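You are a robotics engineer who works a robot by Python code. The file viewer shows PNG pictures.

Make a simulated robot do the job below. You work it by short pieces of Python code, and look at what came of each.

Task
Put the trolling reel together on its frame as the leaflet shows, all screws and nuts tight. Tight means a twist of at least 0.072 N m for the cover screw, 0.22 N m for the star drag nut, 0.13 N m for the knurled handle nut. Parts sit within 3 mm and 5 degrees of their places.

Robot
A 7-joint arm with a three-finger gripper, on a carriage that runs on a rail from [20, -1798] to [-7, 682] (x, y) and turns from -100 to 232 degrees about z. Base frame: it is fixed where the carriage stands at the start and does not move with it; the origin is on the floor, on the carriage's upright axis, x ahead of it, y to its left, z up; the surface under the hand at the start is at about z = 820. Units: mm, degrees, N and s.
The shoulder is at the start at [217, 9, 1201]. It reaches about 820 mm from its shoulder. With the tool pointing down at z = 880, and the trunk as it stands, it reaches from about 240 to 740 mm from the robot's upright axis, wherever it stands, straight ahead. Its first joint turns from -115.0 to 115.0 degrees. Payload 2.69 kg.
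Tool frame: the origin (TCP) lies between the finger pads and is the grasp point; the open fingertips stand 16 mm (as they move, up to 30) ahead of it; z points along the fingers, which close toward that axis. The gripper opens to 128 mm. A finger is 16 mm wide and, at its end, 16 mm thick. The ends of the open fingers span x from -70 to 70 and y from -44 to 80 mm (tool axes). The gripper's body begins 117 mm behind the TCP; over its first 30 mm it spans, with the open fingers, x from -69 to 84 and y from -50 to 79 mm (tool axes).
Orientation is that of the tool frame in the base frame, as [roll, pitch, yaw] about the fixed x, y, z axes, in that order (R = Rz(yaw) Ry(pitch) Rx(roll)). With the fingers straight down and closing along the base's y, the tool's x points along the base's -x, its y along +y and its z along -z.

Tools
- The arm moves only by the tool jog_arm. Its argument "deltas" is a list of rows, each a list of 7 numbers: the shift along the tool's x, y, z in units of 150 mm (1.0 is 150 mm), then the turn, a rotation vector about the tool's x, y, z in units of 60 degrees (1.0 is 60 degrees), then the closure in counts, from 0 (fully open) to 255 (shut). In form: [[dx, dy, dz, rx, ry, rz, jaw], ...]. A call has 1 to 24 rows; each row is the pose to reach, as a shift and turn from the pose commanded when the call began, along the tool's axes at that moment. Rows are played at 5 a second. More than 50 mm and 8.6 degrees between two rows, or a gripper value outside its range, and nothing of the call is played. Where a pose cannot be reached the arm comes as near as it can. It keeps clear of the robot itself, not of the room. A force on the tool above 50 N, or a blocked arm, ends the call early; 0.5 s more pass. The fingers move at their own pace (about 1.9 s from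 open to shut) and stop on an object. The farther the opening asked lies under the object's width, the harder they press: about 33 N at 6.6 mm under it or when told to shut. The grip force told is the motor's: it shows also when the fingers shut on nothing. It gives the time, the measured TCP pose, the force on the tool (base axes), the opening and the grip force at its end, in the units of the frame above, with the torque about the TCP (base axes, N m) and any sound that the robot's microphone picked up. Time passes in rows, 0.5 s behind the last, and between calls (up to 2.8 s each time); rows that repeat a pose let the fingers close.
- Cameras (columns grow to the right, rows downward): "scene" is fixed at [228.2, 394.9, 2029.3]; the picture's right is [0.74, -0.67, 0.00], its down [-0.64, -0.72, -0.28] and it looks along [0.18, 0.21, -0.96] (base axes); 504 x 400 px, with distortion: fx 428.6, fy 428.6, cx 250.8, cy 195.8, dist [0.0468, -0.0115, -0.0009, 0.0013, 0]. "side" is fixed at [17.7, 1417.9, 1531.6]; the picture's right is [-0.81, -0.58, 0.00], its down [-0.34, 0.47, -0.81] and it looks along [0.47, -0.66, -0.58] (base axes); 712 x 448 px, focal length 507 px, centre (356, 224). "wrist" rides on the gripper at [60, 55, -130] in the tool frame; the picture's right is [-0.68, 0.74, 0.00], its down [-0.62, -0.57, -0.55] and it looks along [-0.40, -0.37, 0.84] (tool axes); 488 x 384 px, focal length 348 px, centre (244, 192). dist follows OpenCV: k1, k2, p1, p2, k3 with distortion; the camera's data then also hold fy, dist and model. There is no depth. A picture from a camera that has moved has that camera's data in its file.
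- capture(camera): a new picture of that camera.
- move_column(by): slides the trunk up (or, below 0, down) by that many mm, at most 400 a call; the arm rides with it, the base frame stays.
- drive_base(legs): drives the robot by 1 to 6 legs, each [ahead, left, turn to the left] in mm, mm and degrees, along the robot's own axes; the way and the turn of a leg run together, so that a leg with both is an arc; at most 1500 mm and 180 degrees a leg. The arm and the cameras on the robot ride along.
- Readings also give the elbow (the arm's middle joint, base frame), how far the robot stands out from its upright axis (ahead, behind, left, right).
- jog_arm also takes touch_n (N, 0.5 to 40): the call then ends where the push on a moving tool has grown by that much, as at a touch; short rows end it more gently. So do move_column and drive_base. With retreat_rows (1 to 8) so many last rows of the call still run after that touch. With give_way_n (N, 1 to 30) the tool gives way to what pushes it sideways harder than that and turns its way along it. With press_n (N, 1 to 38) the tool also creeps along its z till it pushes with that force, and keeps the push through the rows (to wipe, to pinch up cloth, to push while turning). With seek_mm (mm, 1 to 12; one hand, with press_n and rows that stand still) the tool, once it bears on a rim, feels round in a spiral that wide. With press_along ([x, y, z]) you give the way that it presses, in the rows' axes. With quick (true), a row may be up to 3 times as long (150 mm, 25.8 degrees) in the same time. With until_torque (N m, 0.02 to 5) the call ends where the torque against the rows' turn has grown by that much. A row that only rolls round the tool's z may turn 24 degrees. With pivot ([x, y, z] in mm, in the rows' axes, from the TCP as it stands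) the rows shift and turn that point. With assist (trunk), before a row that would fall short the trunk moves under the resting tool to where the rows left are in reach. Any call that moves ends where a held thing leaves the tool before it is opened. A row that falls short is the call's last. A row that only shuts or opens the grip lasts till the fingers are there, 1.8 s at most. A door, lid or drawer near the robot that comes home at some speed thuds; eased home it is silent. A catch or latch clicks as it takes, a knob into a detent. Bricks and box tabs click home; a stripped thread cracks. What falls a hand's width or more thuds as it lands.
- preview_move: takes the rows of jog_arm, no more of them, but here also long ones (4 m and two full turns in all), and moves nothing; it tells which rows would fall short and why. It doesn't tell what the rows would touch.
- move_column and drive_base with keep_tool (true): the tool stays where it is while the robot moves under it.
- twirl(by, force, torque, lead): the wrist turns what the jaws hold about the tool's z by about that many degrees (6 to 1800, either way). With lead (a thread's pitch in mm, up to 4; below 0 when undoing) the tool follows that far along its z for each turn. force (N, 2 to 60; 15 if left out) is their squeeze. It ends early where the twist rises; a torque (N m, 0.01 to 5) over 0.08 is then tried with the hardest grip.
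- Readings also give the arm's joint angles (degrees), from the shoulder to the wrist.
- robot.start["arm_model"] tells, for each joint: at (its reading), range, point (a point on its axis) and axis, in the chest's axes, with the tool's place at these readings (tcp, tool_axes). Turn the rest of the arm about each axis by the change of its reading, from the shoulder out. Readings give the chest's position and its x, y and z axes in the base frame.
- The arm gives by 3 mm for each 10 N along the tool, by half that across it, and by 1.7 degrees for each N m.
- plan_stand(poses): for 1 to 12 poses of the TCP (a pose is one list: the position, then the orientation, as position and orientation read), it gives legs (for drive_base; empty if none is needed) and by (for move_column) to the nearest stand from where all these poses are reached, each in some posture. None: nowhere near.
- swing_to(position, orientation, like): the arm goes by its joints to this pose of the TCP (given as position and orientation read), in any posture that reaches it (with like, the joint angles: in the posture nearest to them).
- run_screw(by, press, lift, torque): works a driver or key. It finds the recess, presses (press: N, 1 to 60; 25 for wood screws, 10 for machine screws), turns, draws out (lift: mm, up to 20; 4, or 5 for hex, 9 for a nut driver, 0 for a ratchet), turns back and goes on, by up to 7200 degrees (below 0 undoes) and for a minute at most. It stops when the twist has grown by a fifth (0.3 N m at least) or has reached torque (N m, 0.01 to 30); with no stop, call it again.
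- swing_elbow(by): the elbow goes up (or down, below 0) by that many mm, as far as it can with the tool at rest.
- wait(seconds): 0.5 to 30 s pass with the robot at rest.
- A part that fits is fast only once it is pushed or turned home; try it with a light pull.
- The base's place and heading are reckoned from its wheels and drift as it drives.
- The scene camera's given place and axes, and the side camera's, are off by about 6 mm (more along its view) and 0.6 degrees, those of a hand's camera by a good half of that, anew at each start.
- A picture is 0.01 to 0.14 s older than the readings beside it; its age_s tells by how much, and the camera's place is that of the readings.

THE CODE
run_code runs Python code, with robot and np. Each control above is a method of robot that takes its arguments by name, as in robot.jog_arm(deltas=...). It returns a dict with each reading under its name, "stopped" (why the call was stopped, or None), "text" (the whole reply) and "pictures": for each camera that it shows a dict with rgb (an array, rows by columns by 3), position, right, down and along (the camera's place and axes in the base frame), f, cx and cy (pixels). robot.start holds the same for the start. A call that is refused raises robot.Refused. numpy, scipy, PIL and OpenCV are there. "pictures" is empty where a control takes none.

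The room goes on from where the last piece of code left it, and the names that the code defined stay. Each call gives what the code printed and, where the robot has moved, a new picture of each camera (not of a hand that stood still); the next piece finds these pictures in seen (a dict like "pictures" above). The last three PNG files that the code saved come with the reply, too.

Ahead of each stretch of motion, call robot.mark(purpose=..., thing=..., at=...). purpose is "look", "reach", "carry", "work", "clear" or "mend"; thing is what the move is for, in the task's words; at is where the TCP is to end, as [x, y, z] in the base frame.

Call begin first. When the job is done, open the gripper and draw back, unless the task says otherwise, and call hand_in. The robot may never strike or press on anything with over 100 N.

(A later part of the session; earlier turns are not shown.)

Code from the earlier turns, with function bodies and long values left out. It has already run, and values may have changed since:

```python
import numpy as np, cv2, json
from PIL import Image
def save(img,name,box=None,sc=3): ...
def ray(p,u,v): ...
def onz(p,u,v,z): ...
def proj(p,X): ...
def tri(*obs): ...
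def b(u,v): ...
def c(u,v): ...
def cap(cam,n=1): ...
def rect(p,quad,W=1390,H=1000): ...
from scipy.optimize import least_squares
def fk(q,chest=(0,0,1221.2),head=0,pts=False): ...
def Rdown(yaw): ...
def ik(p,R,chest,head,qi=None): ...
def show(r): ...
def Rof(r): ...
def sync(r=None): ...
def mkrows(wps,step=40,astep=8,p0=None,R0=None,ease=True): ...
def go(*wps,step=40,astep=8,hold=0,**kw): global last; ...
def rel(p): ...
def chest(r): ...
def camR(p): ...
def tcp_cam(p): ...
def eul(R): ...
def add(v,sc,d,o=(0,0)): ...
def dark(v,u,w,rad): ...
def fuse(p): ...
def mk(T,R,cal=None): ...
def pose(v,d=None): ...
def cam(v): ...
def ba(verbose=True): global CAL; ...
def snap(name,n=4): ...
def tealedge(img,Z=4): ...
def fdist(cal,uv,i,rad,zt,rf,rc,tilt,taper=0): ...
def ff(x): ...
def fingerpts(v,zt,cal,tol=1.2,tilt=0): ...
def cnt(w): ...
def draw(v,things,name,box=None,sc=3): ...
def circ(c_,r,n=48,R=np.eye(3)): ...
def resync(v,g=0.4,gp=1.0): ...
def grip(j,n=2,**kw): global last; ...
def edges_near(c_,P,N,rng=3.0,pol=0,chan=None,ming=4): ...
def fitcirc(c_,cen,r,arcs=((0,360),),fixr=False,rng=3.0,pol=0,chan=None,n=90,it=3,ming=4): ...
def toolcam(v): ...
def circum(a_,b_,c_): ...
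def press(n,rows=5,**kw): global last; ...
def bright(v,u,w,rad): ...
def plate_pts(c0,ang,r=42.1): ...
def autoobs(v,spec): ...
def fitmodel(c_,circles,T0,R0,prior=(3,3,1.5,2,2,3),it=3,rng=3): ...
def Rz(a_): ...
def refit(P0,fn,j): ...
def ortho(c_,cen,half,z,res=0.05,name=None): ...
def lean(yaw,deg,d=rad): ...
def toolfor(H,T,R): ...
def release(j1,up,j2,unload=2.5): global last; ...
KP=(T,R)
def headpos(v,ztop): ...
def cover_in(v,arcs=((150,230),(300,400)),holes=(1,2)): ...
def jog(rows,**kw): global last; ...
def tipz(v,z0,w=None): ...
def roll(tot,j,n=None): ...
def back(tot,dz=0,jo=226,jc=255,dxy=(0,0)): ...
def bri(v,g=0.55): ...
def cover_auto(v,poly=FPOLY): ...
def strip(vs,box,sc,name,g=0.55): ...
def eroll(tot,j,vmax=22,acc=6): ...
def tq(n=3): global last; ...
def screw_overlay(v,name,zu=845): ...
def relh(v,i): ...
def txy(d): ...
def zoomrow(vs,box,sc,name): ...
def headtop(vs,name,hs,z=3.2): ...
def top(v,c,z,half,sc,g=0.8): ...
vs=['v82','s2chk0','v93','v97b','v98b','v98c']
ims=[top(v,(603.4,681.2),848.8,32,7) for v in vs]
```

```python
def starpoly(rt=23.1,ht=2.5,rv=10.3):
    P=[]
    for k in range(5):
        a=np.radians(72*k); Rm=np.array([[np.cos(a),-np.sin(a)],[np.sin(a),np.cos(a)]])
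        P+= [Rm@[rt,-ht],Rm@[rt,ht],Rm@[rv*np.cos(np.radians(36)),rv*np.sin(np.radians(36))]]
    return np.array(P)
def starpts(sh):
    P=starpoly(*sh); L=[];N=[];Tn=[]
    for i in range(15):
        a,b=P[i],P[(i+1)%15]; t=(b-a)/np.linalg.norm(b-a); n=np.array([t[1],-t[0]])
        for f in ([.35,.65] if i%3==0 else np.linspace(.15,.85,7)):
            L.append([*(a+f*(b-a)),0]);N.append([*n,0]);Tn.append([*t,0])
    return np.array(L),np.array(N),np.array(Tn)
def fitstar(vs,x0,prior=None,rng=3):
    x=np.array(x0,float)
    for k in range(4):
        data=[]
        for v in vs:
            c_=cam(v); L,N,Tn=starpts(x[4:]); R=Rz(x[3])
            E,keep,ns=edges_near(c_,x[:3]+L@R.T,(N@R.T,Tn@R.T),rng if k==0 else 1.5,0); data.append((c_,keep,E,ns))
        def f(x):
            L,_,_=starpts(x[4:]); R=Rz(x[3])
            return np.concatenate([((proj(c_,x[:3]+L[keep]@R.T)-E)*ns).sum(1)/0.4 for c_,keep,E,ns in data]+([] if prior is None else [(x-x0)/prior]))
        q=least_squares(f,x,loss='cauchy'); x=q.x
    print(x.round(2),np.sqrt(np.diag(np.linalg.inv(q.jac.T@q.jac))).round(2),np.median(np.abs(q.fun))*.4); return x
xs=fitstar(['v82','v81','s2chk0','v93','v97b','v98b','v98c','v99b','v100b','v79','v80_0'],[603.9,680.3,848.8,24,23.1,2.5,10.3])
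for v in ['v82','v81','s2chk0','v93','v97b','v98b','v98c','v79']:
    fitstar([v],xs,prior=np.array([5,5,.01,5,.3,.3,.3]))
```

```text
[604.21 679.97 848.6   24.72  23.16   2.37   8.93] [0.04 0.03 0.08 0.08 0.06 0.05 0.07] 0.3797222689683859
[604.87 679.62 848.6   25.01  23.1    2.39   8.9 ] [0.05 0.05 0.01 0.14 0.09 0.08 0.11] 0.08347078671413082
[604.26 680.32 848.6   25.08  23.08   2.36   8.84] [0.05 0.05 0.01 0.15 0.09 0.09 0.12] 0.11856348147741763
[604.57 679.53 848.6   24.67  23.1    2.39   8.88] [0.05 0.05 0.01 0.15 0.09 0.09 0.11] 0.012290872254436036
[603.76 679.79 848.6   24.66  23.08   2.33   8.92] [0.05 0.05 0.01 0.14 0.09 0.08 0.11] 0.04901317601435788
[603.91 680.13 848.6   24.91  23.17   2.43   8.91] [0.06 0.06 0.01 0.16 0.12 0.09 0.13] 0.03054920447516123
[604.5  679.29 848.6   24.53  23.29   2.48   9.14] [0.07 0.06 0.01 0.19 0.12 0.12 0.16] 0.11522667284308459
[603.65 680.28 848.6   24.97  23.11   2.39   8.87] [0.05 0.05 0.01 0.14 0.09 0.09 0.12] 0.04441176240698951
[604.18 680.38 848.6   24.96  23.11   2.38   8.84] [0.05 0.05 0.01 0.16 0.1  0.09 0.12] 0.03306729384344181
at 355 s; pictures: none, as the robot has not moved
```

```python
SP=starpoly(23.1,2.4,8.9)
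def dpoly(q,P=SP):
    A=P;B=np.roll(P,-1,0); d=B-A
    t=np.clip(((q[...,None,:]-A)*d).sum(-1)/(d*d).sum(-1),0,1)
    return np.linalg.norm(q[...,None,:]-(A+t[...,None]*d),axis=-1).min(-1)
rs=np.arange(42,8,-0.02)
def Ri(x,rf=8):
    # star at origin, arm on +x; gripper centre (x0,x1), first finger at angle x2
    o=[]
    for k in range(3):
        a=np.radians(x[2]+120*k); q=np.array(x[:2])+rs[:,None]*[np.cos(a),np.sin(a)]
        d=dpoly(q); i=np.argmax(d<rf); o.append(rs[i-1]+(d[i-1]-rf)/(d[i-1]-d[i]+1e-9)*-0.02)
    return np.array(o)
from scipy.optimize import minimize
for ph in range(0,25,2): print(ph,Ri([0,0,ph]).round(1))
res=[]
for ph in (0,4,8,12,16,20):
    for e in ([0,0],[3,0],[-3,0],[0,3],[0,-3]):
        q=minimize(lambda x:Ri(x).max(),[*e,ph],method='Nelder-Mead',options=dict(initial_simplex=np.array([*e,ph])+np.array([[0,0,0],[1,0,0],[0,1,0],[0,0,2]]),xatol=.01,fatol=.002,maxiter=600))
        res.append((round(q.fun,2),q.x.round(1).tolist(),round(np.hypot(*q.x[:2]),1),ph,e))
for r_ in sorted(res): print(r_)
```

```text
0 [31.1 25.7 25.7]
2 [31.1 27.1 24.5]
4 [31.2 28.2 23.4]
6 [31.2 29.1 22.4]
8 [31.2 29.8 21.5]
10 [31.  30.3 20.7]
12 [30.7 30.7 20. ]
14 [30.3 31.  20.7]
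16 [29.8 31.2 21.5]
18 [29.1 31.2 22.4]
20 [28.2 31.2 23.4]
22 [27.1 31.1 24.5]
24 [25.7 31.1 25.7]
(np.float64(24.17), [-5.6, 4.0, 23.9], np.float64(6.9), 16, [0, -3])
(np.float64(24.17), [-5.6, 4.1, 24.0], np.float64(6.9), 20, [3, 0])
(np.float64(24.17), [-5.5, 4.2, 24.4], np.float64(6.9), 16, [0, 0])
(np.float64(24.17), [6.9, -0.0, 0.0], np.float64(6.9), 0, [3, 0])
(np.float64(24.17), [6.9, -0.0, 0.0], np.float64(6.9), 4, [0, 0])
(np.float64(24.17), [6.9, 0.0, -0.0], np.float64(6.9), 4, [3, 0])
(np.float64(24.17), [6.9, -0.0, 0.0], np.float64(6.9), 8, [0, 0])
(np.float64(24.17), [6.9, -0.0, 0.0], np.float64(6.9), 12, [0, -3])
(np.float64(24.17), [6.9, 0.0, -0.0], np.float64(6.9), 12, [3, 0])
(np.float64(24.18), [-6.0, 3.5, 22.5], np.float64(7.0), 20, [0, -3])
(np.float64(24.18), [-5.9, 3.6, 22.9], np.float64(6.9), 16, [-3, 0])
(np.float64(24.18), [-5.9, 3.7, 23.0], np.float64(6.9), 20, [0, 0])
(np.float64(24.18), [-5.3, 4.5, 25.0], np.float64(6.9), 20, [0, 3])
(np.float64(24.18), [6.9, -0.7, 1.4], np.float64(7.0), 0, [0, -3])
(np.float64(24.18), [6.9, -0.6, 1.2], np.float64(6.9), 0, [0, 3])
(np.float64(24.18), [6.9, 0.3, -0.6], np.float64(6.9), 8, [3, 0])
(np.float64(24.18), [6.9, 0.6, -1.4], np.float64(7.0), 12, [0, 0])
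(np.float64(24.19), [-6.1, 3.4, 22.2], np.float64(7.0), 20, [-3, 0])
(np.float64(24.2), [6.9, -1.2, 2.6], np.float64(7.0), 0, [0, 0])
(np.float64(24.2), [6.9, 1.1, -2.4], np.float64(7.0), 8, [0, -3])
(np.float64(24.21), [6.9, 1.3, -2.8], np.float64(7.0), 4, [-3, 0])
(np.float64(24.94), [1.5, 4.7, 12.0], np.float64(4.9), 12, [0, 3])
(np.float64(24.95), [1.5, 4.7, 12.0], np.float64(4.9), 8, [0, 3])
(np.float64(24.95), [1.5, 4.7, 12.0], np.float64(4.9), 16, [3, 0])
(np.float64(24.96), [1.5, 4.7, 12.0], np.float64(5.0), 8, [-3, 0])
(np.float64(24.97), [1.5, 4.7, 12.1], np.float64(5.0), 12, [-3, 0])
(np.float64(25.04), [1.4, 4.7, 12.0], np.float64(4.9), 4, [0, 3])
(np.float64(25.21), [5.8, -3.2, -1.8], np.float64(6.6), 4, [0, -3])
(np.float64(25.49), [0.3, 4.7, 12.3], np.float64(4.7), 16, [0, 3])
(np.float64(25.57), [4.1, -4.4, -6.4], np.float64(6.0), 0, [-3, 0])
at 355 s; pictures: none, as the robot has not moved
```

```python
robot.mark(purpose='work',thing='cover screw 2',at=[545.5,647.7,958.0])
r=jog([[0,0,0,0,0,0,228],[0,0,-4/150,0,0,0,224]])
r=go(([489,686.5,977],97,222),([538,653,978],140,222),([545.4,647.8,968],150,222),([545.4,647.8,962],150,222),step=20)
r=go(([545.4,647.8,958.0],150,226),step=2,hold=1)
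DONE={2,3,4}
snap('v102'); d=relh('v102',1); headtop(['v81','v84','v102'],'a.png',[1]*3)
```

```text
{'stopped': None, 'time_s': 356.7, 'position': [488.7, 687.3, 960.9], 'orientation': [179.8, 0.0, 89.3], 'wrist_force': [0.3, 0.2, -0.3], 'torque': [-0.02, 0.02, -0.02], 'gripper_width': 18.2, 'grasp_force': 0.8, 'joint angles': [-0.9, 34.1, 17.0, 121.2, -12.5, 48.4, 64.7]}
    ["joints allow a turn about the tool's z of: [110.0, -260.0]"]
{'stopped': None, 'time_s': 359.0, 'position': [544.7, 647.4, 962.3], 'orientation': [179.8, -0.4, 150.0], 'wrist_force': [-0.4, -1.1, 0.1], 'torque': [0.0, 0.01, -0.04], 'gripper_width': 16.7, 'grasp_force': 0.0, 'joint angles': [13.4, 18.4, 24.8, 107.5, -14.5, 56.0, 3.0]}
    ["joints allow a turn about the tool's z of: [180.0, -190.0]"]
{'stopped': None, 'time_s': 359.7, 'position': [545.2, 646.4, 958.8], 'orientation': [179.8, -0.4, 149.8], 'wrist_force': [0.2, 0.3, -0.1], 'torque': [-0.01, 0.04, 0.01], 'gripper_width': 14.3, 'grasp_force': 0.1, 'joint angles': [13.3, 18.5, 25.4, 107.9, -14.1, 54.9, 3.3]}
    ["joints allow a turn about the tool's z of: [180.0, -190.0]"]
v102 cam-tcp [546.46 648.13 958.88] [179.81  -0.33 150.03] | fk [545.38 647.02 957.76] [179.79  -0.44 149.91] | cmd [545.4 647.8 958. ] [180.   0. 150.]
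   fused [545.68 647.18 958.48] [179.8   -0.39 149.91] w 14.3
  fit [-0.18  0.36 -0.01  0.01  0.   -0.  ] sd [0.06 0.04 0.13 0.05 0.05 0.2 ] med 0.12
   rel [ -0.44   1.12 -30.45]
  fit [ 0.18  0.08 -0.36  0.01 -0.    0.  ] sd [0.06 0.05 0.14 0.05 0.05 0.2 ] med 0.13
  fit [ 0.09  0.24 -0.07  0.    0.   -0.  ] sd [0.18 0.05 0.29 0.05 0.05 0.2 ] med 0.12
  fit [-0.18  0.36 -0.01  0.01  0.   -0.  ] sd [0.06 0.04 0.13 0.05 0.05 0.2 ] med 0.12
at 360 s; pictures: scene, wrist, side, a.png
```

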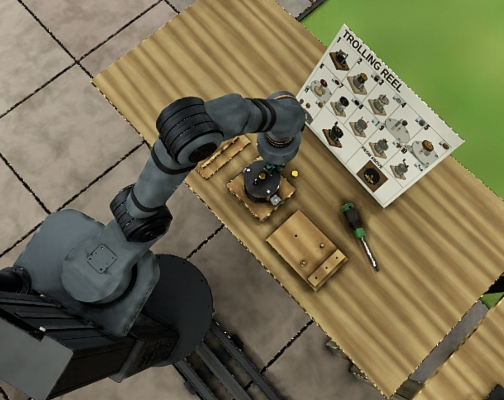

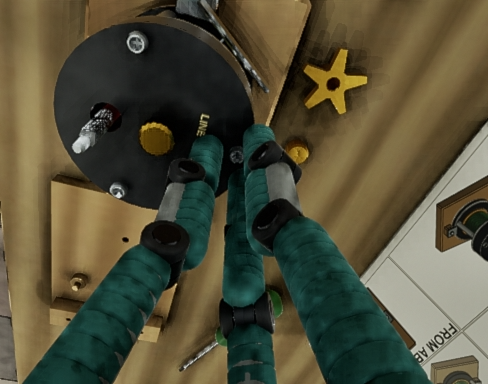

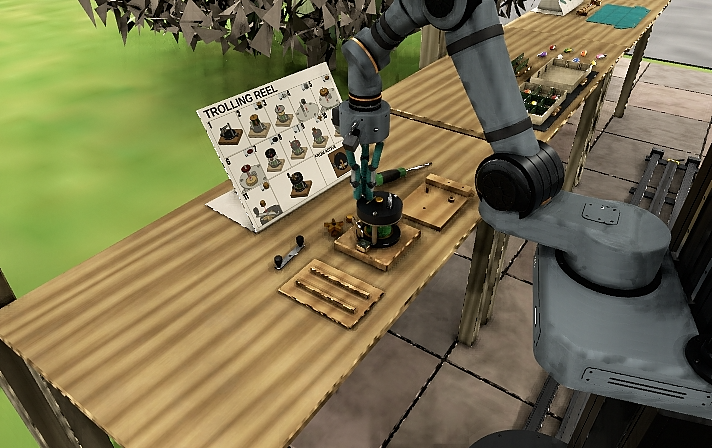

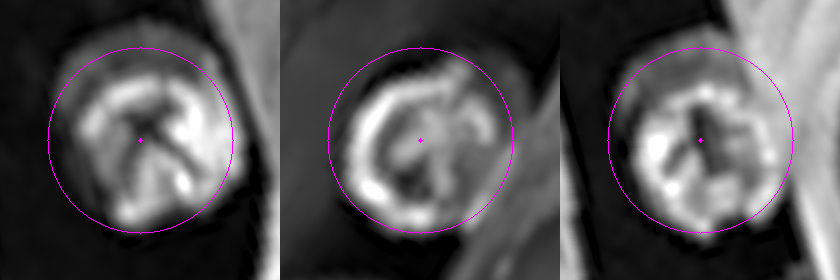

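```python
dx,dy=txy((-0.1,0.7))
r=jog([[dx/150,dy/150,0.6/150,0,0,0,230],[dx/150,dy/150,0.6/150,0,0,0,255],[dx/150,dy/150,0.6/150,0,0,0,255]])
snap('v103a'); d=relh('v103a',1)
r=jog([[0,0,0,0,0,a_/60,255] for a_ in np.cumsum([1]+[2.0]*23)],until_torque=0.12)
snap('v103b'); d=relh('v103b',1)
```

```text
{'stopped': None, 'time_s': 361.1, 'position': [544.8, 648.8, 957.5], 'orientation': [179.7, -0.2, 149.8], 'wrist_force': [3.3, -0.9, -0.2], 'torque': [-0.03, -0.04, -0.01], 'gripper_width': 8.6, 'grasp_force': 33.1, 'joint angles': [13.1, 18.6, 25.3, 108.2, -14.0, 54.3, 3.5]}
    ['mean force: [2.83, -0.84, 0.07]', "joints allow a turn about the tool's z of: [180.0, -190.0]"]
v103a cam-tcp [543.97 646.78 957.36] [179.73  -0.18 149.96] | fk [546.15 647.66 957.35] [179.75  -0.13 150.04] | cmd [544.8 648.8 957.5] [179.7  -0.2 149.8]
   fused [544.97 647.75 957.4 ] [179.73  -0.17 149.93] w 8.6
  fit [-1.04  0.53  0.2   0.01  0.    0.  ] sd [0.05 0.04 0.13 0.05 0.05 0.2 ] med 0.12
   rel [ -0.59   0.73 -29.17]
{'stopped': 'stopped in row 11: the torque grew by the amount asked; the commanded pose is now the measured one', 'time_s': 364.7, 'position': [544.7, 649.1, 957.6], 'orientation': [-179.9, 0.2, 131.1], 'wrist_force': [2.5, -1.6, 0.3], 'torque': [-0.09, -0.02, 0.01], 'gripper_width': 8.5, 'grasp_force': 33.2, 'joint angles': [10.1, 22.4, 25.5, 107.8, -14.6, 54.3, 21.9]}
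    ["joints allow a turn about the tool's z of: [160.0, -210.0]", 'stopped in row 11: the torque grew by the amount asked; the commanded pose is now the measured one']
v103b cam-tcp [545.13 648.05 957.25] [-179.93    0.28  131.27] | fk [545.33 649.52 957.58] [-179.96    0.22  131.24] | cmd [544.7 649.1 957.6] [-179.9    0.2  131.1]
   fused [545.05 648.89 957.48] [-179.93    0.23  131.2 ] w 8.5
  fit [-0.77  1.49  0.21 -0.   -0.    0.  ] sd [0.09 0.05 0.18 0.05 0.05 0.2 ] med 0.13
   rel [ -0.41   0.54 -29.22]
at 365 s; pictures: scene, wrist, side
```

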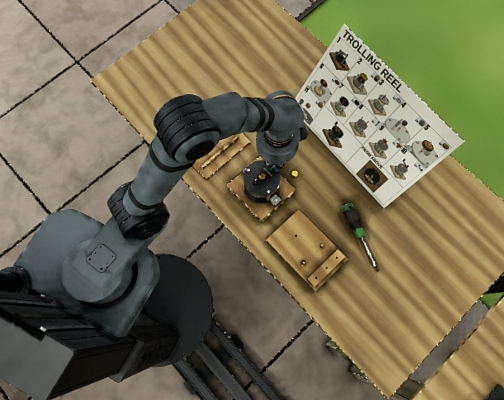

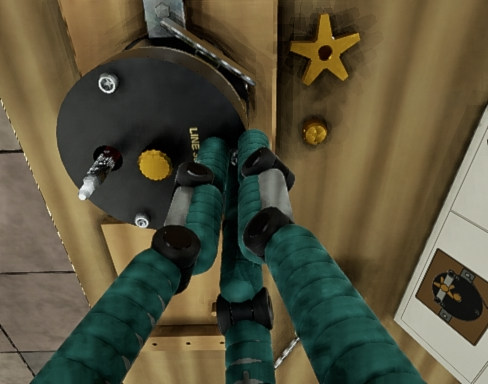

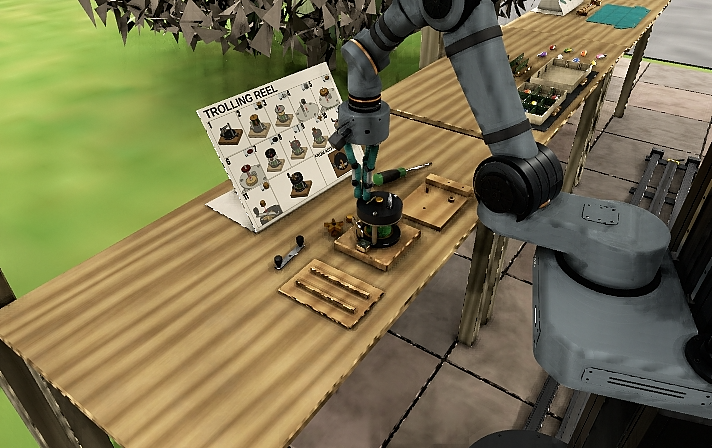

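```python
import io,contextlib
def quiet(f,*a,**k):
    with contextlib.redirect_stdout(io.StringIO()): return f(*a,**k)
def ccam(v):
    "camera re-registered so that the cover sits at KP"
    T,R=quiet(cover_auto,v); c_=cam(v); M=KP[1]@R.T
    return dict(c_,position=KP[0]+M@(np.array(c_['position'])-T),right=M@np.array(c_['right']),down=M@np.array(c_['down']),along=M@np.array(c_['along']))
vs=['v103b','v102','v90','v92','v95b','v98a','s2chk0','v101']
CC={v:ccam(v) for v in vs}
ims=[top(CC[v],(503.2,647.35),939,13,12) for v in vs]
for a in ims: cv2.circle(a,(156,156),2,(255,0,255),-1); cv2.circle(a,(156,156),int(8.5*12),(255,0,255),1)
Image.fromarray(np.vstack([np.hstack(ims[:4]),np.hstack(ims[4:])])).save('a.png')
ims=[top(CC[v],(478.2,647.2),964,8,19) for v in vs]
for a in ims: cv2.circle(a,(152,152),2,(255,0,255),-1); cv2.circle(a,(152,152),int(2.5*19),(255,0,255),1)
Image.fromarray(np.vstack([np.hstack(ims[:4]),np.hstack(ims[4:])])).save('b.png')
print(KP)
```

```text
(array([503.22061356, 647.35310938, 928.03253636]), array([[ 0.99990293, -0.01393175, -0.00019357],
       [ 0.01393194,  0.99990242,  0.00102318],
       [ 0.00017929, -0.00102578,  0.99999946]]))
at 365 s; pictures: a.png, b.png
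```

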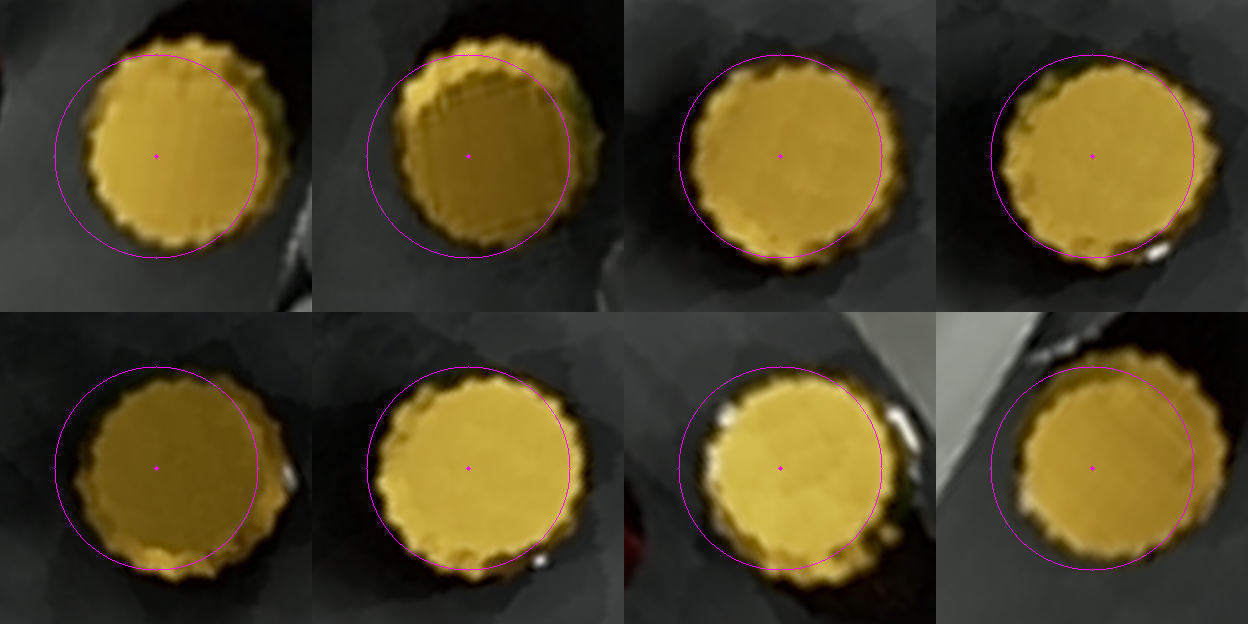

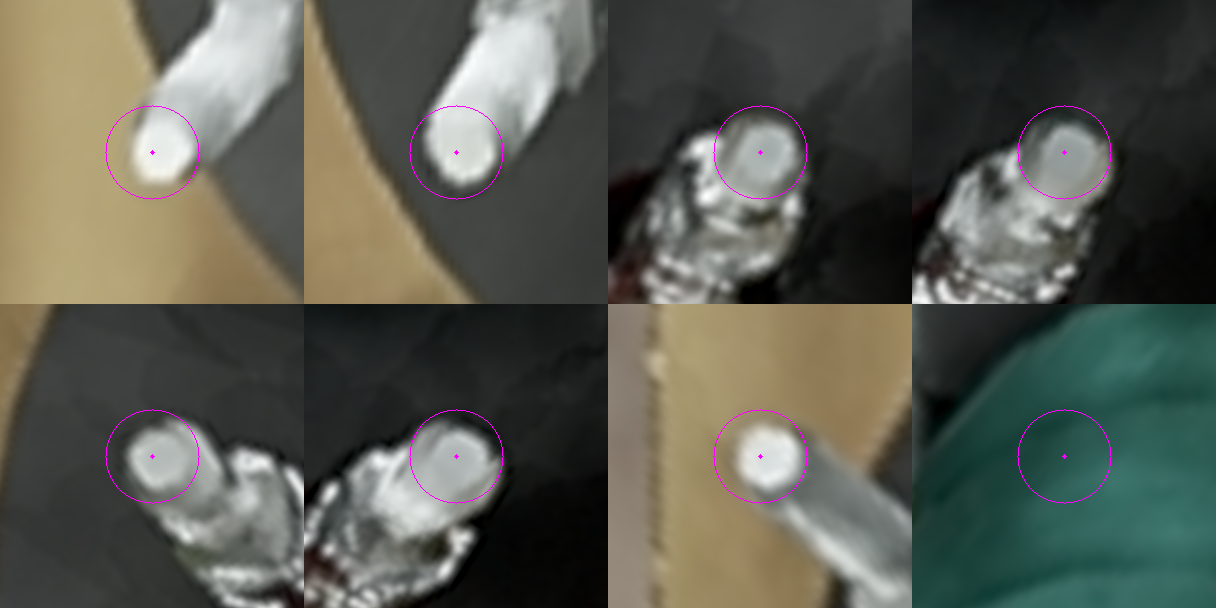

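```python
SC=np.array([604.2,680.0]); ys=24.8+210; 
def u2(a): return np.array([np.cos(np.radians(a)),np.sin(np.radians(a))])
G=SC+6.9*u2(ys+150); print(G)
robot.mark(purpose='reach',thing='star drag nut',at=[*G,873.2])
r=jog([[0,0,0,0,0,0,228],[0,0,-5/150,0,0,0,222]])
r=go(([547,649,975],142,215),([590,672,975],200,180),([*G,950],ys,166),([*G,900],ys,166),([*G,888],ys,166),hold=1)
snap('v104')
xs4=fitstar(['v104'],xs,prior=np.array([5,5,.01,5,.1,.1,.1]))
def staroverlay(v,x,name,box=(150,70,330,230),sc=5,extra=[]):
    L,_,_=starpts(x[4:]); c_=cam(v); c_['rgb']=255*(np.clip(c_['rgb'],0,255)/255)**0.75
    draw(c_,[x[:3]+L@Rz(x[3]).T,circ(x[:3],4.4,16)]+extra,name,box,sc)
staroverlay('v104',xs4,'a.png',extra=[circ([*xs4[:2],820.5],7,24)])
```

```text
[610.4636646  682.89421937]
{'stopped': None, 'time_s': 366.0, 'position': [545.5, 648.6, 962.2], 'orientation': [-179.7, -0.4, 130.7], 'wrist_force': [-0.5, -0.1, 0.7], 'torque': [0.02, -0.01, 0.02], 'gripper_width': 16.5, 'grasp_force': 0.2, 'joint angles': [10.5, 22.1, 25.2, 106.8, -15.0, 56.4, 21.5]}
    ["joints allow a turn about the tool's z of: [160.0, -210.0]"]
{'stopped': None, 'time_s': 369.9, 'position': [609.9, 682.2, 889.7], 'orientation': [-179.9, -0.1, -124.9], 'wrist_force': [-1.0, 0.0, 0.4], 'torque': [-0.02, 0.03, -0.01], 'gripper_width': 45.1, 'grasp_force': 0.0, 'joint angles': [22.1, -0.8, 42.4, 94.8, -13.1, 49.7, -69.6]}
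    ["joints allow a turn about the tool's z of: [260.0, -110.0]"]
v104 cam-tcp [611.13 683.42 889.38] [-179.96    0.14 -124.7 ] | fk [610.21 682.36 890.14] [-179.87    0.03 -124.81] | cmd [610.46 682.89 888.  ] [ 180.     0.  -125.2]
   fused [610.41 682.66 889.74] [-179.91    0.02 -124.8 ] w 45.1
[604.07 680.28 848.6   24.94  23.14   2.34   8.92] [0.04 0.04 0.01 0.12 0.07 0.06 0.07] 0.1176502990086461
at 370 s; pictures: scene, wrist, side, a.png
```

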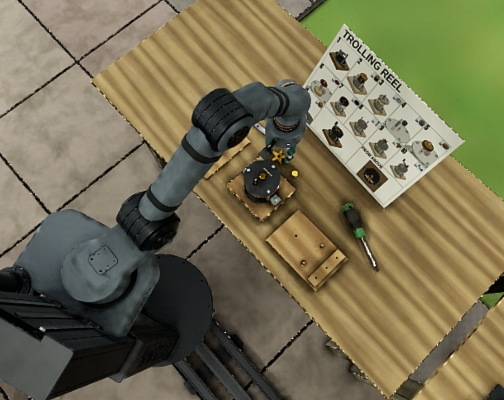

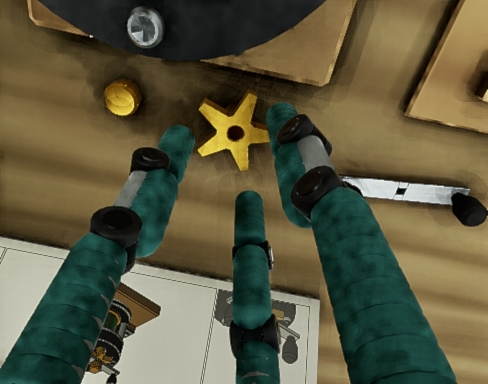

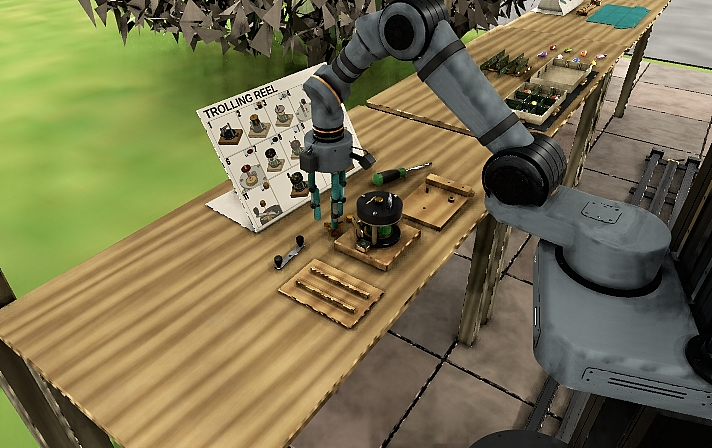

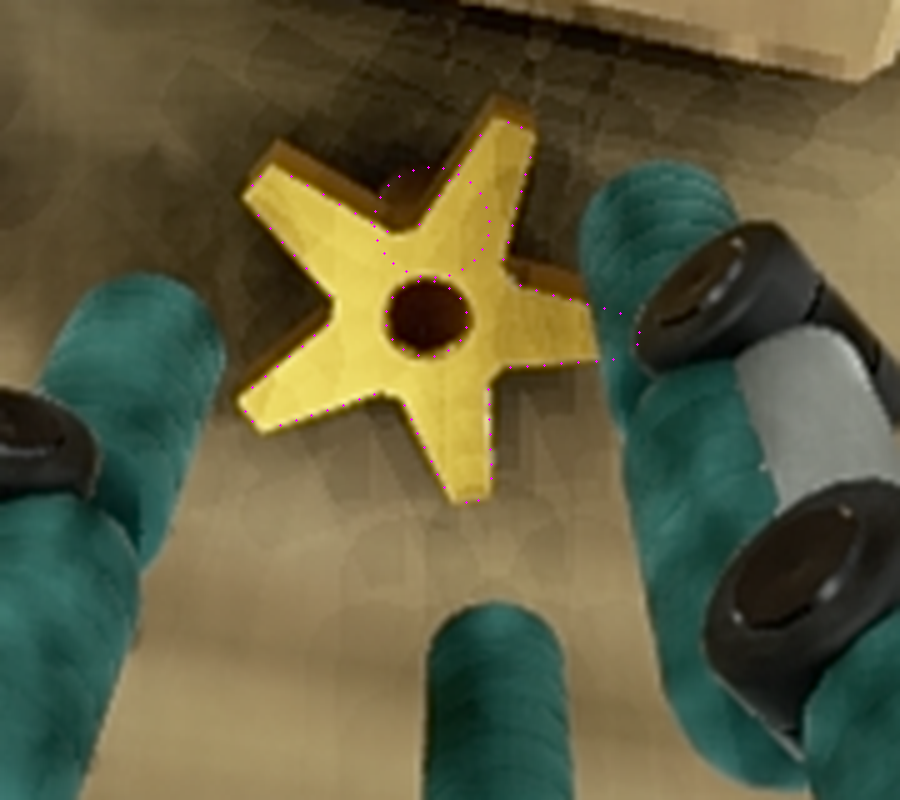

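```python
r=go(([610.4,683.3,878],ys,172),([610.4,683.3,873.0],ys,176),step=6,hold=1)
snap('v105')
xs5=fitstar(['v105'],xs,prior=np.array([5,5,.01,5,.1,.1,.1]))
L,_,_=starpts(xs5[4:])
staroverlay('v105',xs5,'a.png',extra=[circ([*xs5[:2],820.5],7,24),xs5[:3]+L@Rz(xs5[3]).T-[0,0,6]])
def starrel(v,x):
    T,R=pose(v); a=R.T@(x[:3]-T); y=eul(R)[2]; print('  star in tool',a.round(2),'phase',((x[3]-(y+150)+36)%72-36).round(1)); return a
starrel('v105',xs5); print('want',(Rdown(ys).T@np.array([*(-6.9*u2(ys+150)),0])).round(2))
```

```text
{'stopped': None, 'time_s': 371.1, 'position': [610.0, 682.0, 873.7], 'orientation': [-179.6, 0.1, -124.8], 'wrist_force': [-0.3, -0.4, 0.3], 'torque': [-0.01, 0.04, 0.0], 'gripper_width': 39.1, 'grasp_force': 0.1, 'joint angles': [21.9, -0.6, 44.1, 95.7, -12.4, 46.4, -68.4]}
    ["joints allow a turn about the tool's z of: [260.0, -110.0]"]
v105 cam-tcp [610.1  684.02 873.84] [-179.6     0.05 -124.76] | fk [609.56 682.27 875.35] [-179.63    0.01 -124.88] | cmd [610.4 683.3 873. ] [ 180.     0.  -125.2]
   fused [609.89 682.76 874.3 ] [-179.61    0.05 -124.81] w 39.1
[603.76 680.09 848.6   24.91  23.08   2.31   8.88] [0.04 0.04 0.01 0.12 0.08 0.06 0.08] 0.11655317166603014
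  star in tool [ 5.72  3.68 25.67] phase -0.3
want [5.98 3.45 0.  ]
at 371 s; pictures: scene, wrist, side, a.png
```

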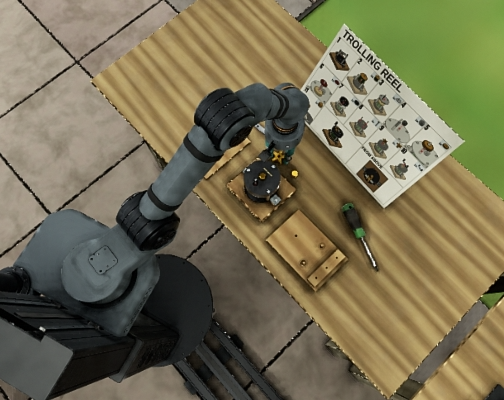

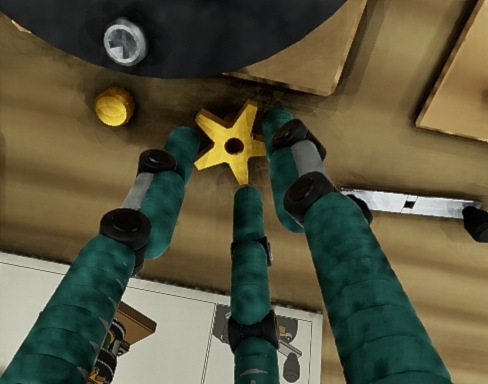

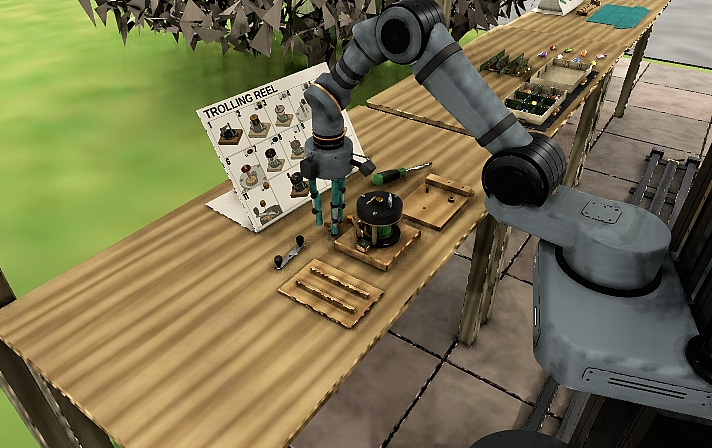

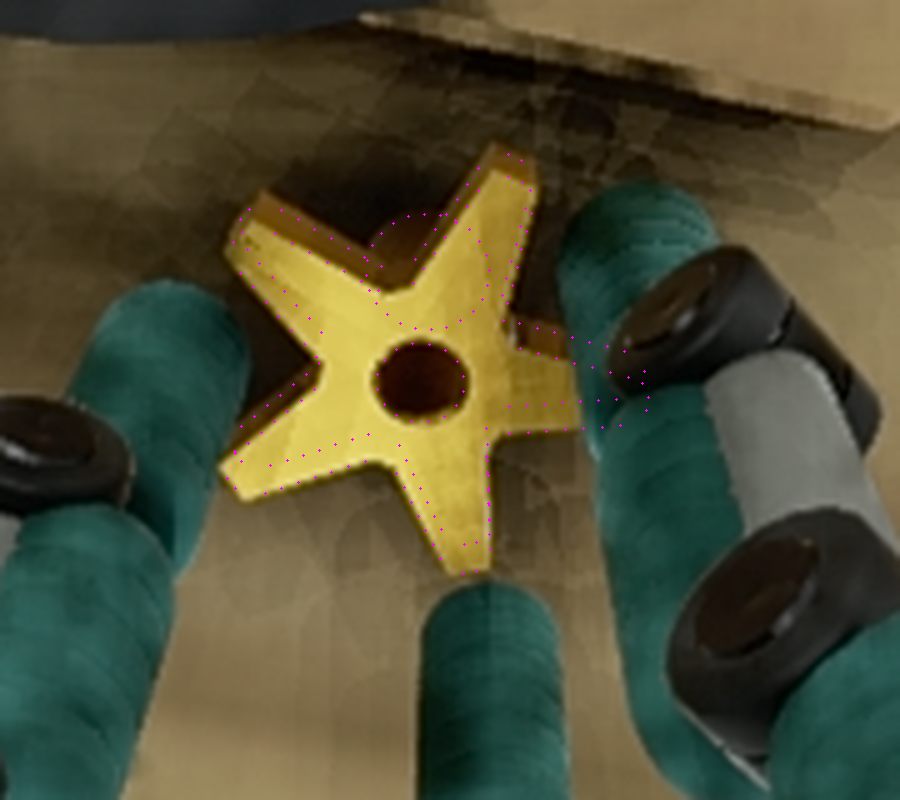

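```python
r=go(([610.6,683.5,871.9],ys,182),hold=1)
r=grip(255,2)
snap('v106')
xs6=fitstar(['v106'],xs,prior=np.array([5,5,.01,5,.1,.1,.1]))
staroverlay('v106',xs6,'a.png',extra=[circ([*xs6[:2],820.5],7,24)])
a6=starrel('v106',xs6)
```

```text
{'stopped': None, 'time_s': 371.7, 'position': [610.9, 683.4, 872.1], 'orientation': [-179.6, 0.1, -124.8], 'wrist_force': [0.4, 1.2, -0.6], 'torque': [0.0, -0.03, -0.01], 'gripper_width': 36.3, 'grasp_force': 0.1, 'joint angles': [21.9, -0.6, 44.4, 95.7, -12.4, 46.1, -68.3]}
    ["joints allow a turn about the tool's z of: [260.0, -110.0]"]
{'stopped': None, 'time_s': 372.7, 'position': [610.9, 683.4, 872.0], 'orientation': [-179.6, 0.1, -124.8], 'wrist_force': [-0.9, 0.3, 0.2], 'torque': [-0.01, 0.02, 0.0], 'gripper_width': 31.6, 'grasp_force': 32.8, 'joint angles': [21.9, -0.6, 44.4, 95.7, -12.3, 46.1, -68.3]}
    ['mean force: [0.08, 0.04, 0.11]', "joints allow a turn about the tool's z of: [260.0, -110.0]"]
v106 cam-tcp [609.17 685.21 871.57] [-179.69    0.07 -124.79] | fk [609.57 682.33 873.24] [-179.68   -0.01 -124.91] | cmd [610.6 683.5 871.9] [ 180.     0.  -125.2]
   fused [609.88 683.65 872.27] [-179.65    0.05 -124.83] w 31.6
[603.59 681.22 848.6   24.02  22.95   2.31   8.9 ] [0.05 0.04 0.01 0.13 0.12 0.07 0.08] 0.11408808003586146
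  star in tool [ 5.61  3.92 23.64] phase -1.2
at 373 s; pictures: scene, wrist, side, a.png
```

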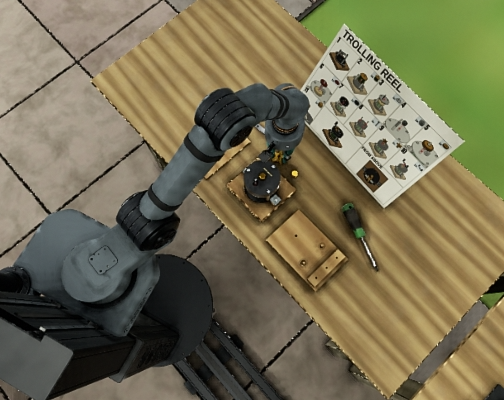

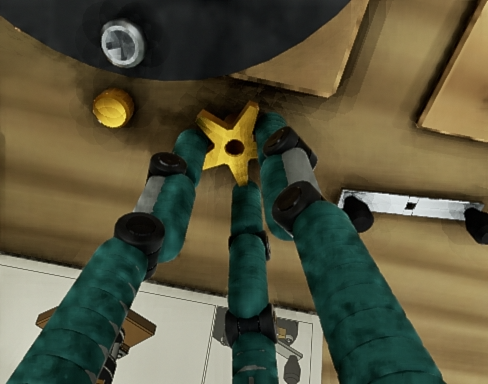

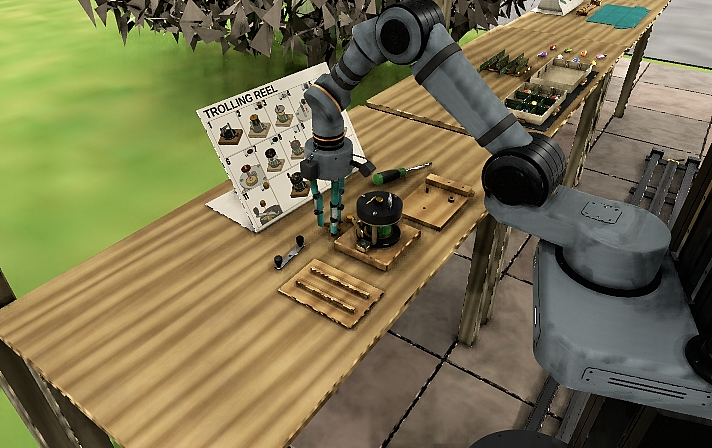

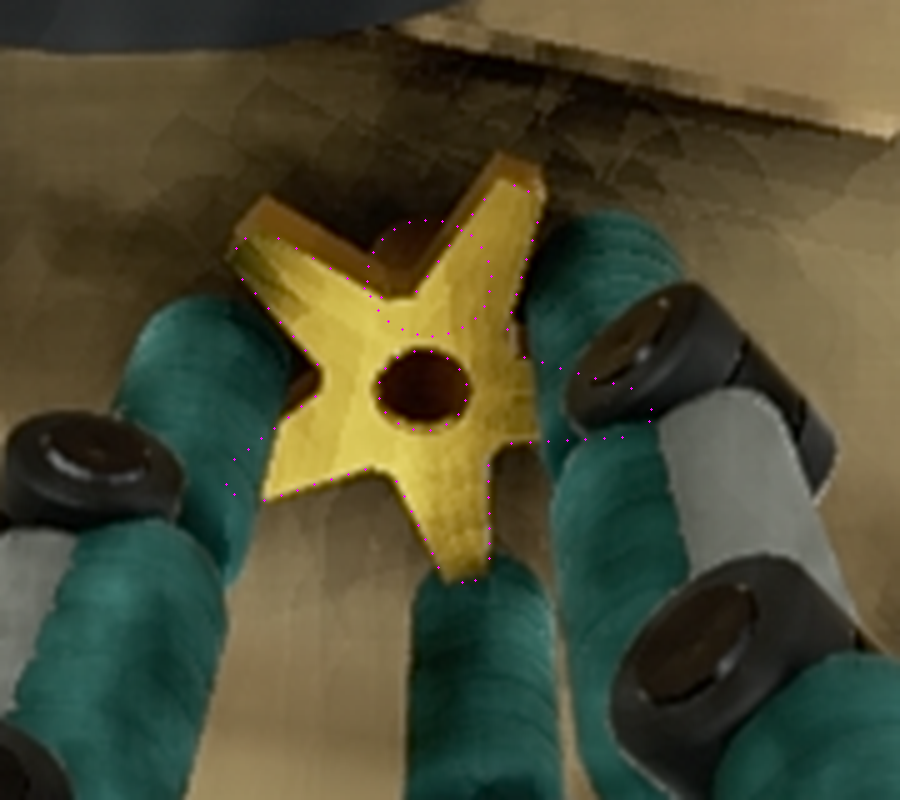

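```python
S1=np.array([478.4,647.2]); yp=290
a=np.array([5.61,3.92,23.64]); H=np.array([*S1,0])-Rdown(yp)@np.array([a[0],a[1],0]); print(H)
robot.mark(purpose='carry',thing='star drag nut',at=[H[0],H[1],975])
r=go(([610.6,683.5,890],ys),([606,682,985],ys+15),([560,670,1030],ys+35),([490,656,1032],yp-2),([H[0],H[1],1026],yp),([H[0],H[1],1021],yp),step=32,hold=1)
snap('v107')
def starnow(v,a,ph=-1.2):
    T,R=pose(v); x0=np.array([*(T+R@a),eul(R)[2]+150+ph,*xs[4:]])
    x=quiet(fitstar,[v],x0,prior=np.array([5,5,.01,5,.05,.05,.05])); b=starrel(v,x); return x,b
x7,a7=starnow('v107',a)
T,R=cover_auto('v107'); sh=T+R@(np.array([*S1,928.03])-KP[0])@np.eye(3) if False else T+R@KP[1].T@(np.array([*S1,964])-KP[0])
print('star',x7[:3].round(2),'shaft tip',sh.round(2))
staroverlay('v107',x7,'a.png',extra=[circ([*x7[:2],x7[2]-28.1],7,24),circ(sh,2.5,12),circ(sh-[0,0,36],7.6,24)])
```

```text
[480.16486207 653.81239456  -0.        ]
{'stopped': None, 'time_s': 375.1, 'position': [477.8, 652.8, 1020.4], 'orientation': [-179.6, 0.2, -69.9], 'wrist_force': [0.0, -0.3, 0.4], 'torque': [0.0, 0.02, 0.02], 'gripper_width': 31.6, 'grasp_force': 32.8, 'joint angles': [34.7, -13.2, 6.3, 119.7, -16.6, 62.8, -128.9]}
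    ["joints allow a turn about the tool's z of: [330.0, -50.0]"]
v107 cam-tcp [ 478.29  653.94 1020.64] [-179.61    0.16  -69.79] | fk [ 478.55  652.   1021.87] [-179.55    0.14  -69.91] | cmd [ 480.16  653.81 1021.  ] [180.   0. -70.]
   fused [ 478.21  652.91 1020.97] [-179.59    0.17  -69.87] w 31.6
  star in tool [ 5.62  3.87 23.64] phase -1.0
  fit [-1.34  0.09  0.47 -0.    0.   -0.  ] sd [0.08 0.05 0.28 0.05 0.05 0.2 ] med 0.13
star [476.65 646.42 997.29] shaft tip [477.06 647.29 964.47]
at 375 s; pictures: scene, wrist, side, a.png
```

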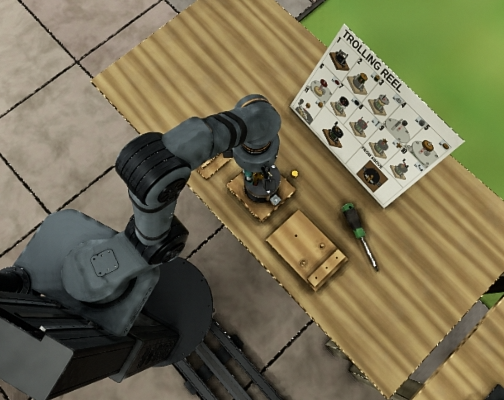

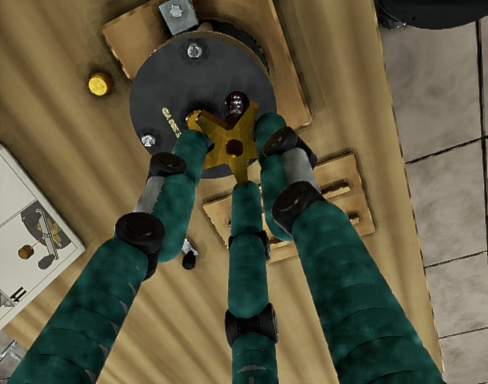

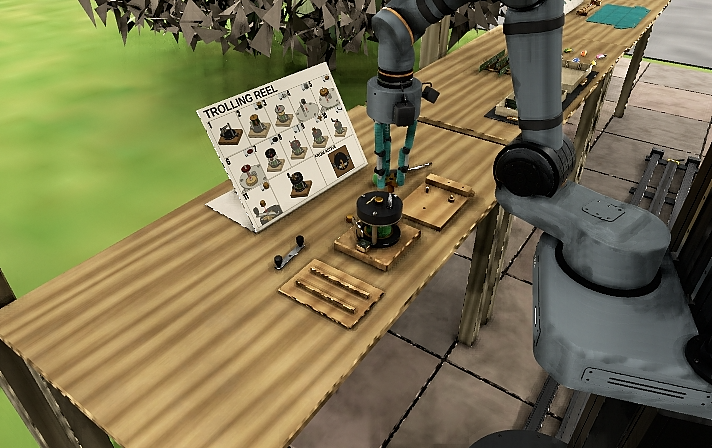

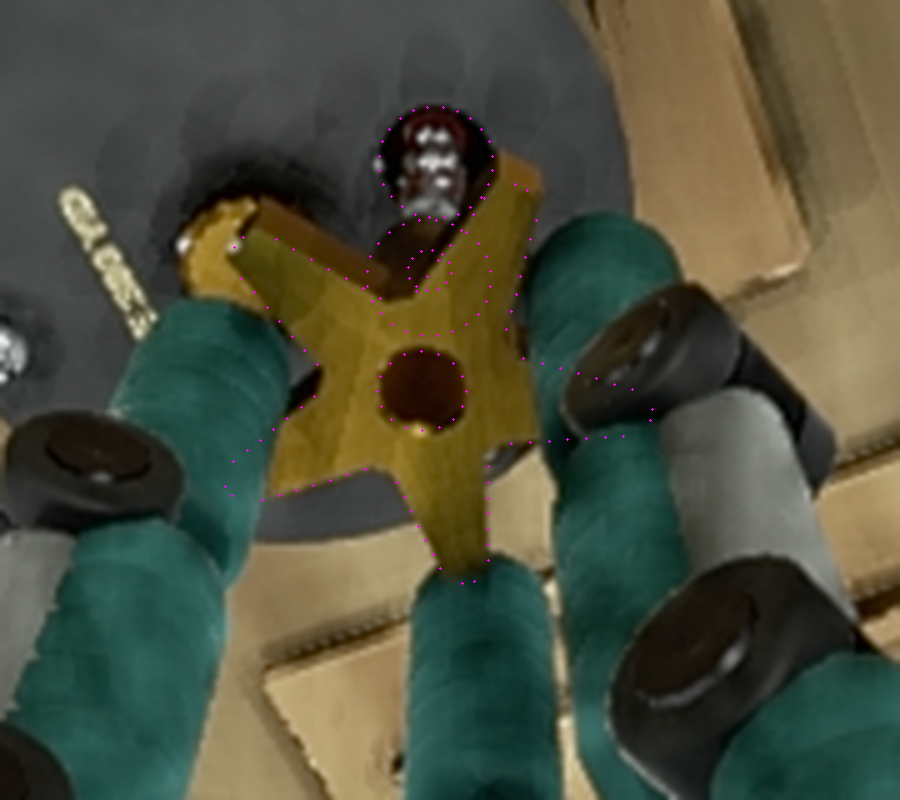

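```python
def starshaft(v,a,ph=-1.2,name='a.png'):
    x,b=starnow(v,a,ph); T,R=cover_auto(v); sh=T+R@KP[1].T@(np.array([*S1,928.03])-KP[0])
    print('  shaft - star',(sh-x[:3]).round(2),' star top abs',(928.03-(sh-x[:3])[2]).round(2))
    if name: staroverlay(v,x,name,extra=[circ([*x[:2],x[2]-28.1],7,24),circ(sh+[0,0,36],2.5,12),circ(sh,7.6,24)])
    return sh-x[:3],b
r=go((H+[0.2,0.5,1010.5],yp),step=3.5,touch_n=3)
snap('v108'); d,a8=starshaft('v108',a7)
```

```text
{'stopped': None, 'time_s': 376.4, 'position': [479.0, 653.2, 1010.6], 'orientation': [-179.6, 0.1, -70.0], 'wrist_force': [-0.8, 0.4, 0.7], 'torque': [-0.01, 0.0, 0.0], 'gripper_width': 31.6, 'grasp_force': 32.8, 'joint angles': [34.6, -13.1, 7.4, 121.0, -15.7, 59.8, -127.8]}
    ["joints allow a turn about the tool's z of: [320.0, -50.0]"]
v108 cam-tcp [ 479.59  653.5  1010.99] [-179.48    0.18  -69.98] | fk [ 479.32  652.17 1011.88] [-179.47    0.08  -70.07] | cmd [ 480.36  654.31 1010.5 ] [180.   0. -70.]
   fused [ 479.3   652.95 1011.16] [-179.52    0.12  -70.02] w 31.6
  star in tool [ 5.66  3.84 23.64] phase -1.1
  fit [-0.43 -0.35  0.25 -0.   -0.    0.  ] sd [0.08 0.05 0.25 0.05 0.05 0.2 ] med 0.14
  shaft - star [  0.17   0.41 -59.2 ]  star top abs 987.23
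at 376 s; pictures: scene, wrist, side, a.png
```

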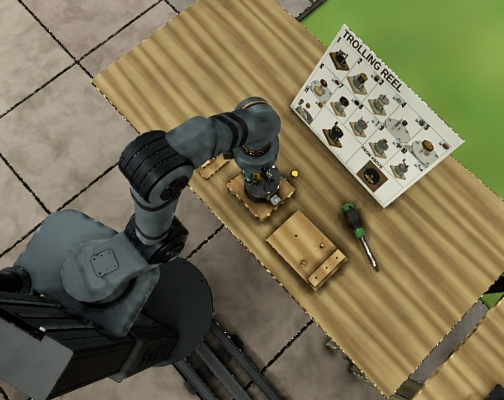

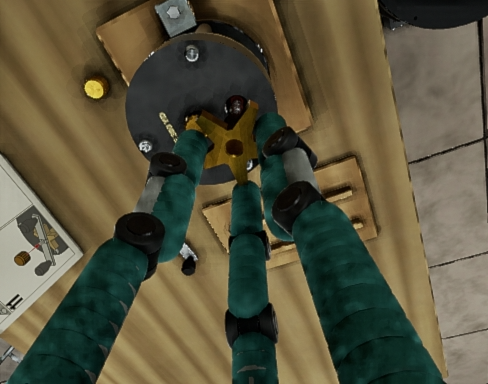

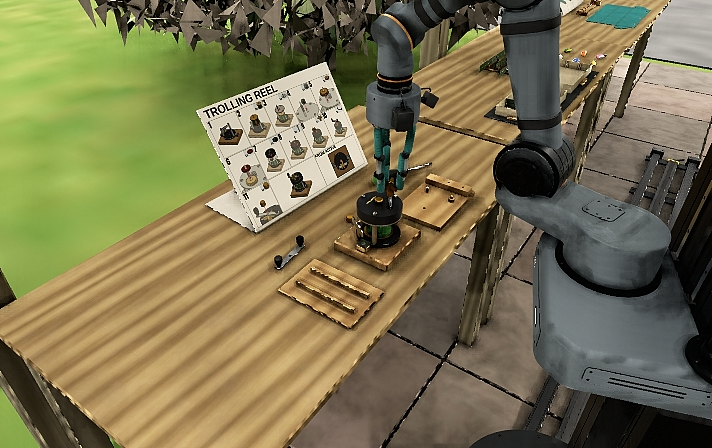

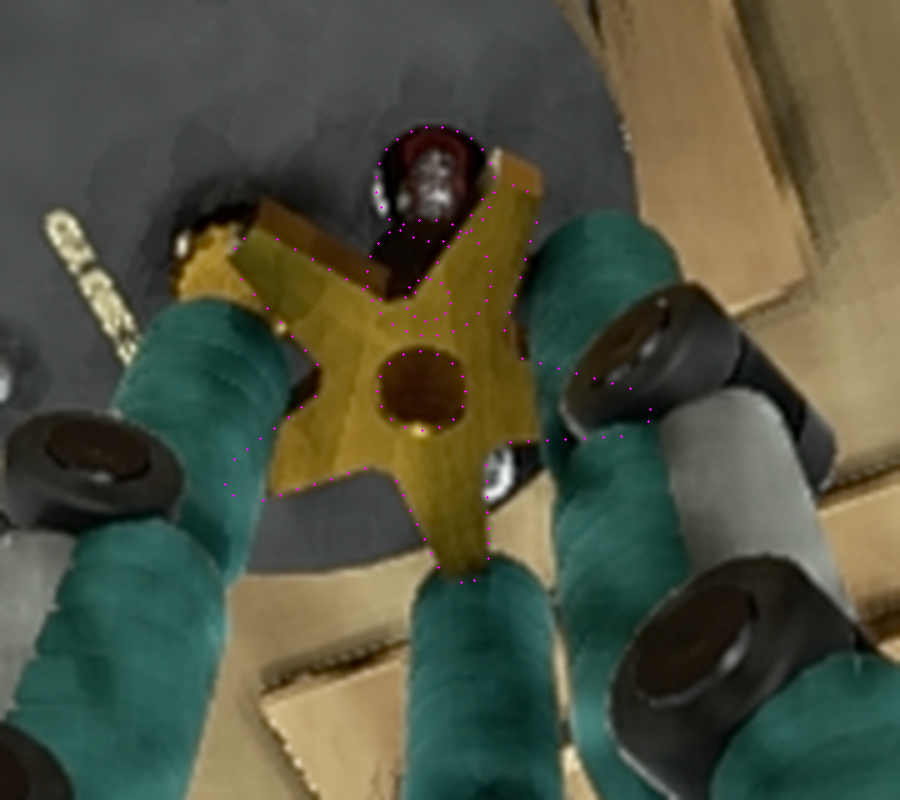

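```python
Hc=H+[0.35,0.85,0]
r=go((Hc+[0,0,1007],yp),(Hc+[0,0,970],yp),step=4,touch_n=3)
snap('v109'); d,a9=starshaft('v109',a8)
```

```text
{'stopped': "stopped in row 12: the force on the tool changed by as much as was asked; the commanded pose now lies on the row's line, as far along as the tool got", 'time_s': 379.2, 'position': [478.7, 654.0, 976.0], 'orientation': [-179.4, 0.0, -69.6], 'wrist_force': [-1.2, 2.5, 1.7], 'torque': [0.1, 0.11, 0.01], 'gripper_width': 31.6, 'grasp_force': 32.7, 'joint angles': [34.4, -13.0, 11.4, 125.6, -12.7, 49.5, -125.1]}
    ["joints allow a turn about the tool's z of: [320.0, -50.0]", "stopped in row 12: the force on the tool changed by as much as was asked; the commanded pose now lies on the row's line, as far along as the tool got"]
v109 cam-tcp [479.56 654.62 975.98] [-179.39    0.08  -69.52] | fk [478.96 653.16 976.94] [-179.47   -0.01  -69.6 ] | cmd [478.7 654.  976. ] [-179.4    0.   -69.6]
   fused [479.07 653.93 976.31] [-179.42    0.03  -69.57] w 31.6
  star in tool [ 5.68  3.9  23.64] phase -1.0
  fit [-0.87  0.07  0.22  0.   -0.    0.  ] sd [0.09 0.05 0.23 0.05 0.05 0.2 ] med 0.14
  shaft - star [ -0.09  -0.06 -24.38]  star top abs 952.41
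at 379 s; pictures: scene, wrist, side, a.png
```

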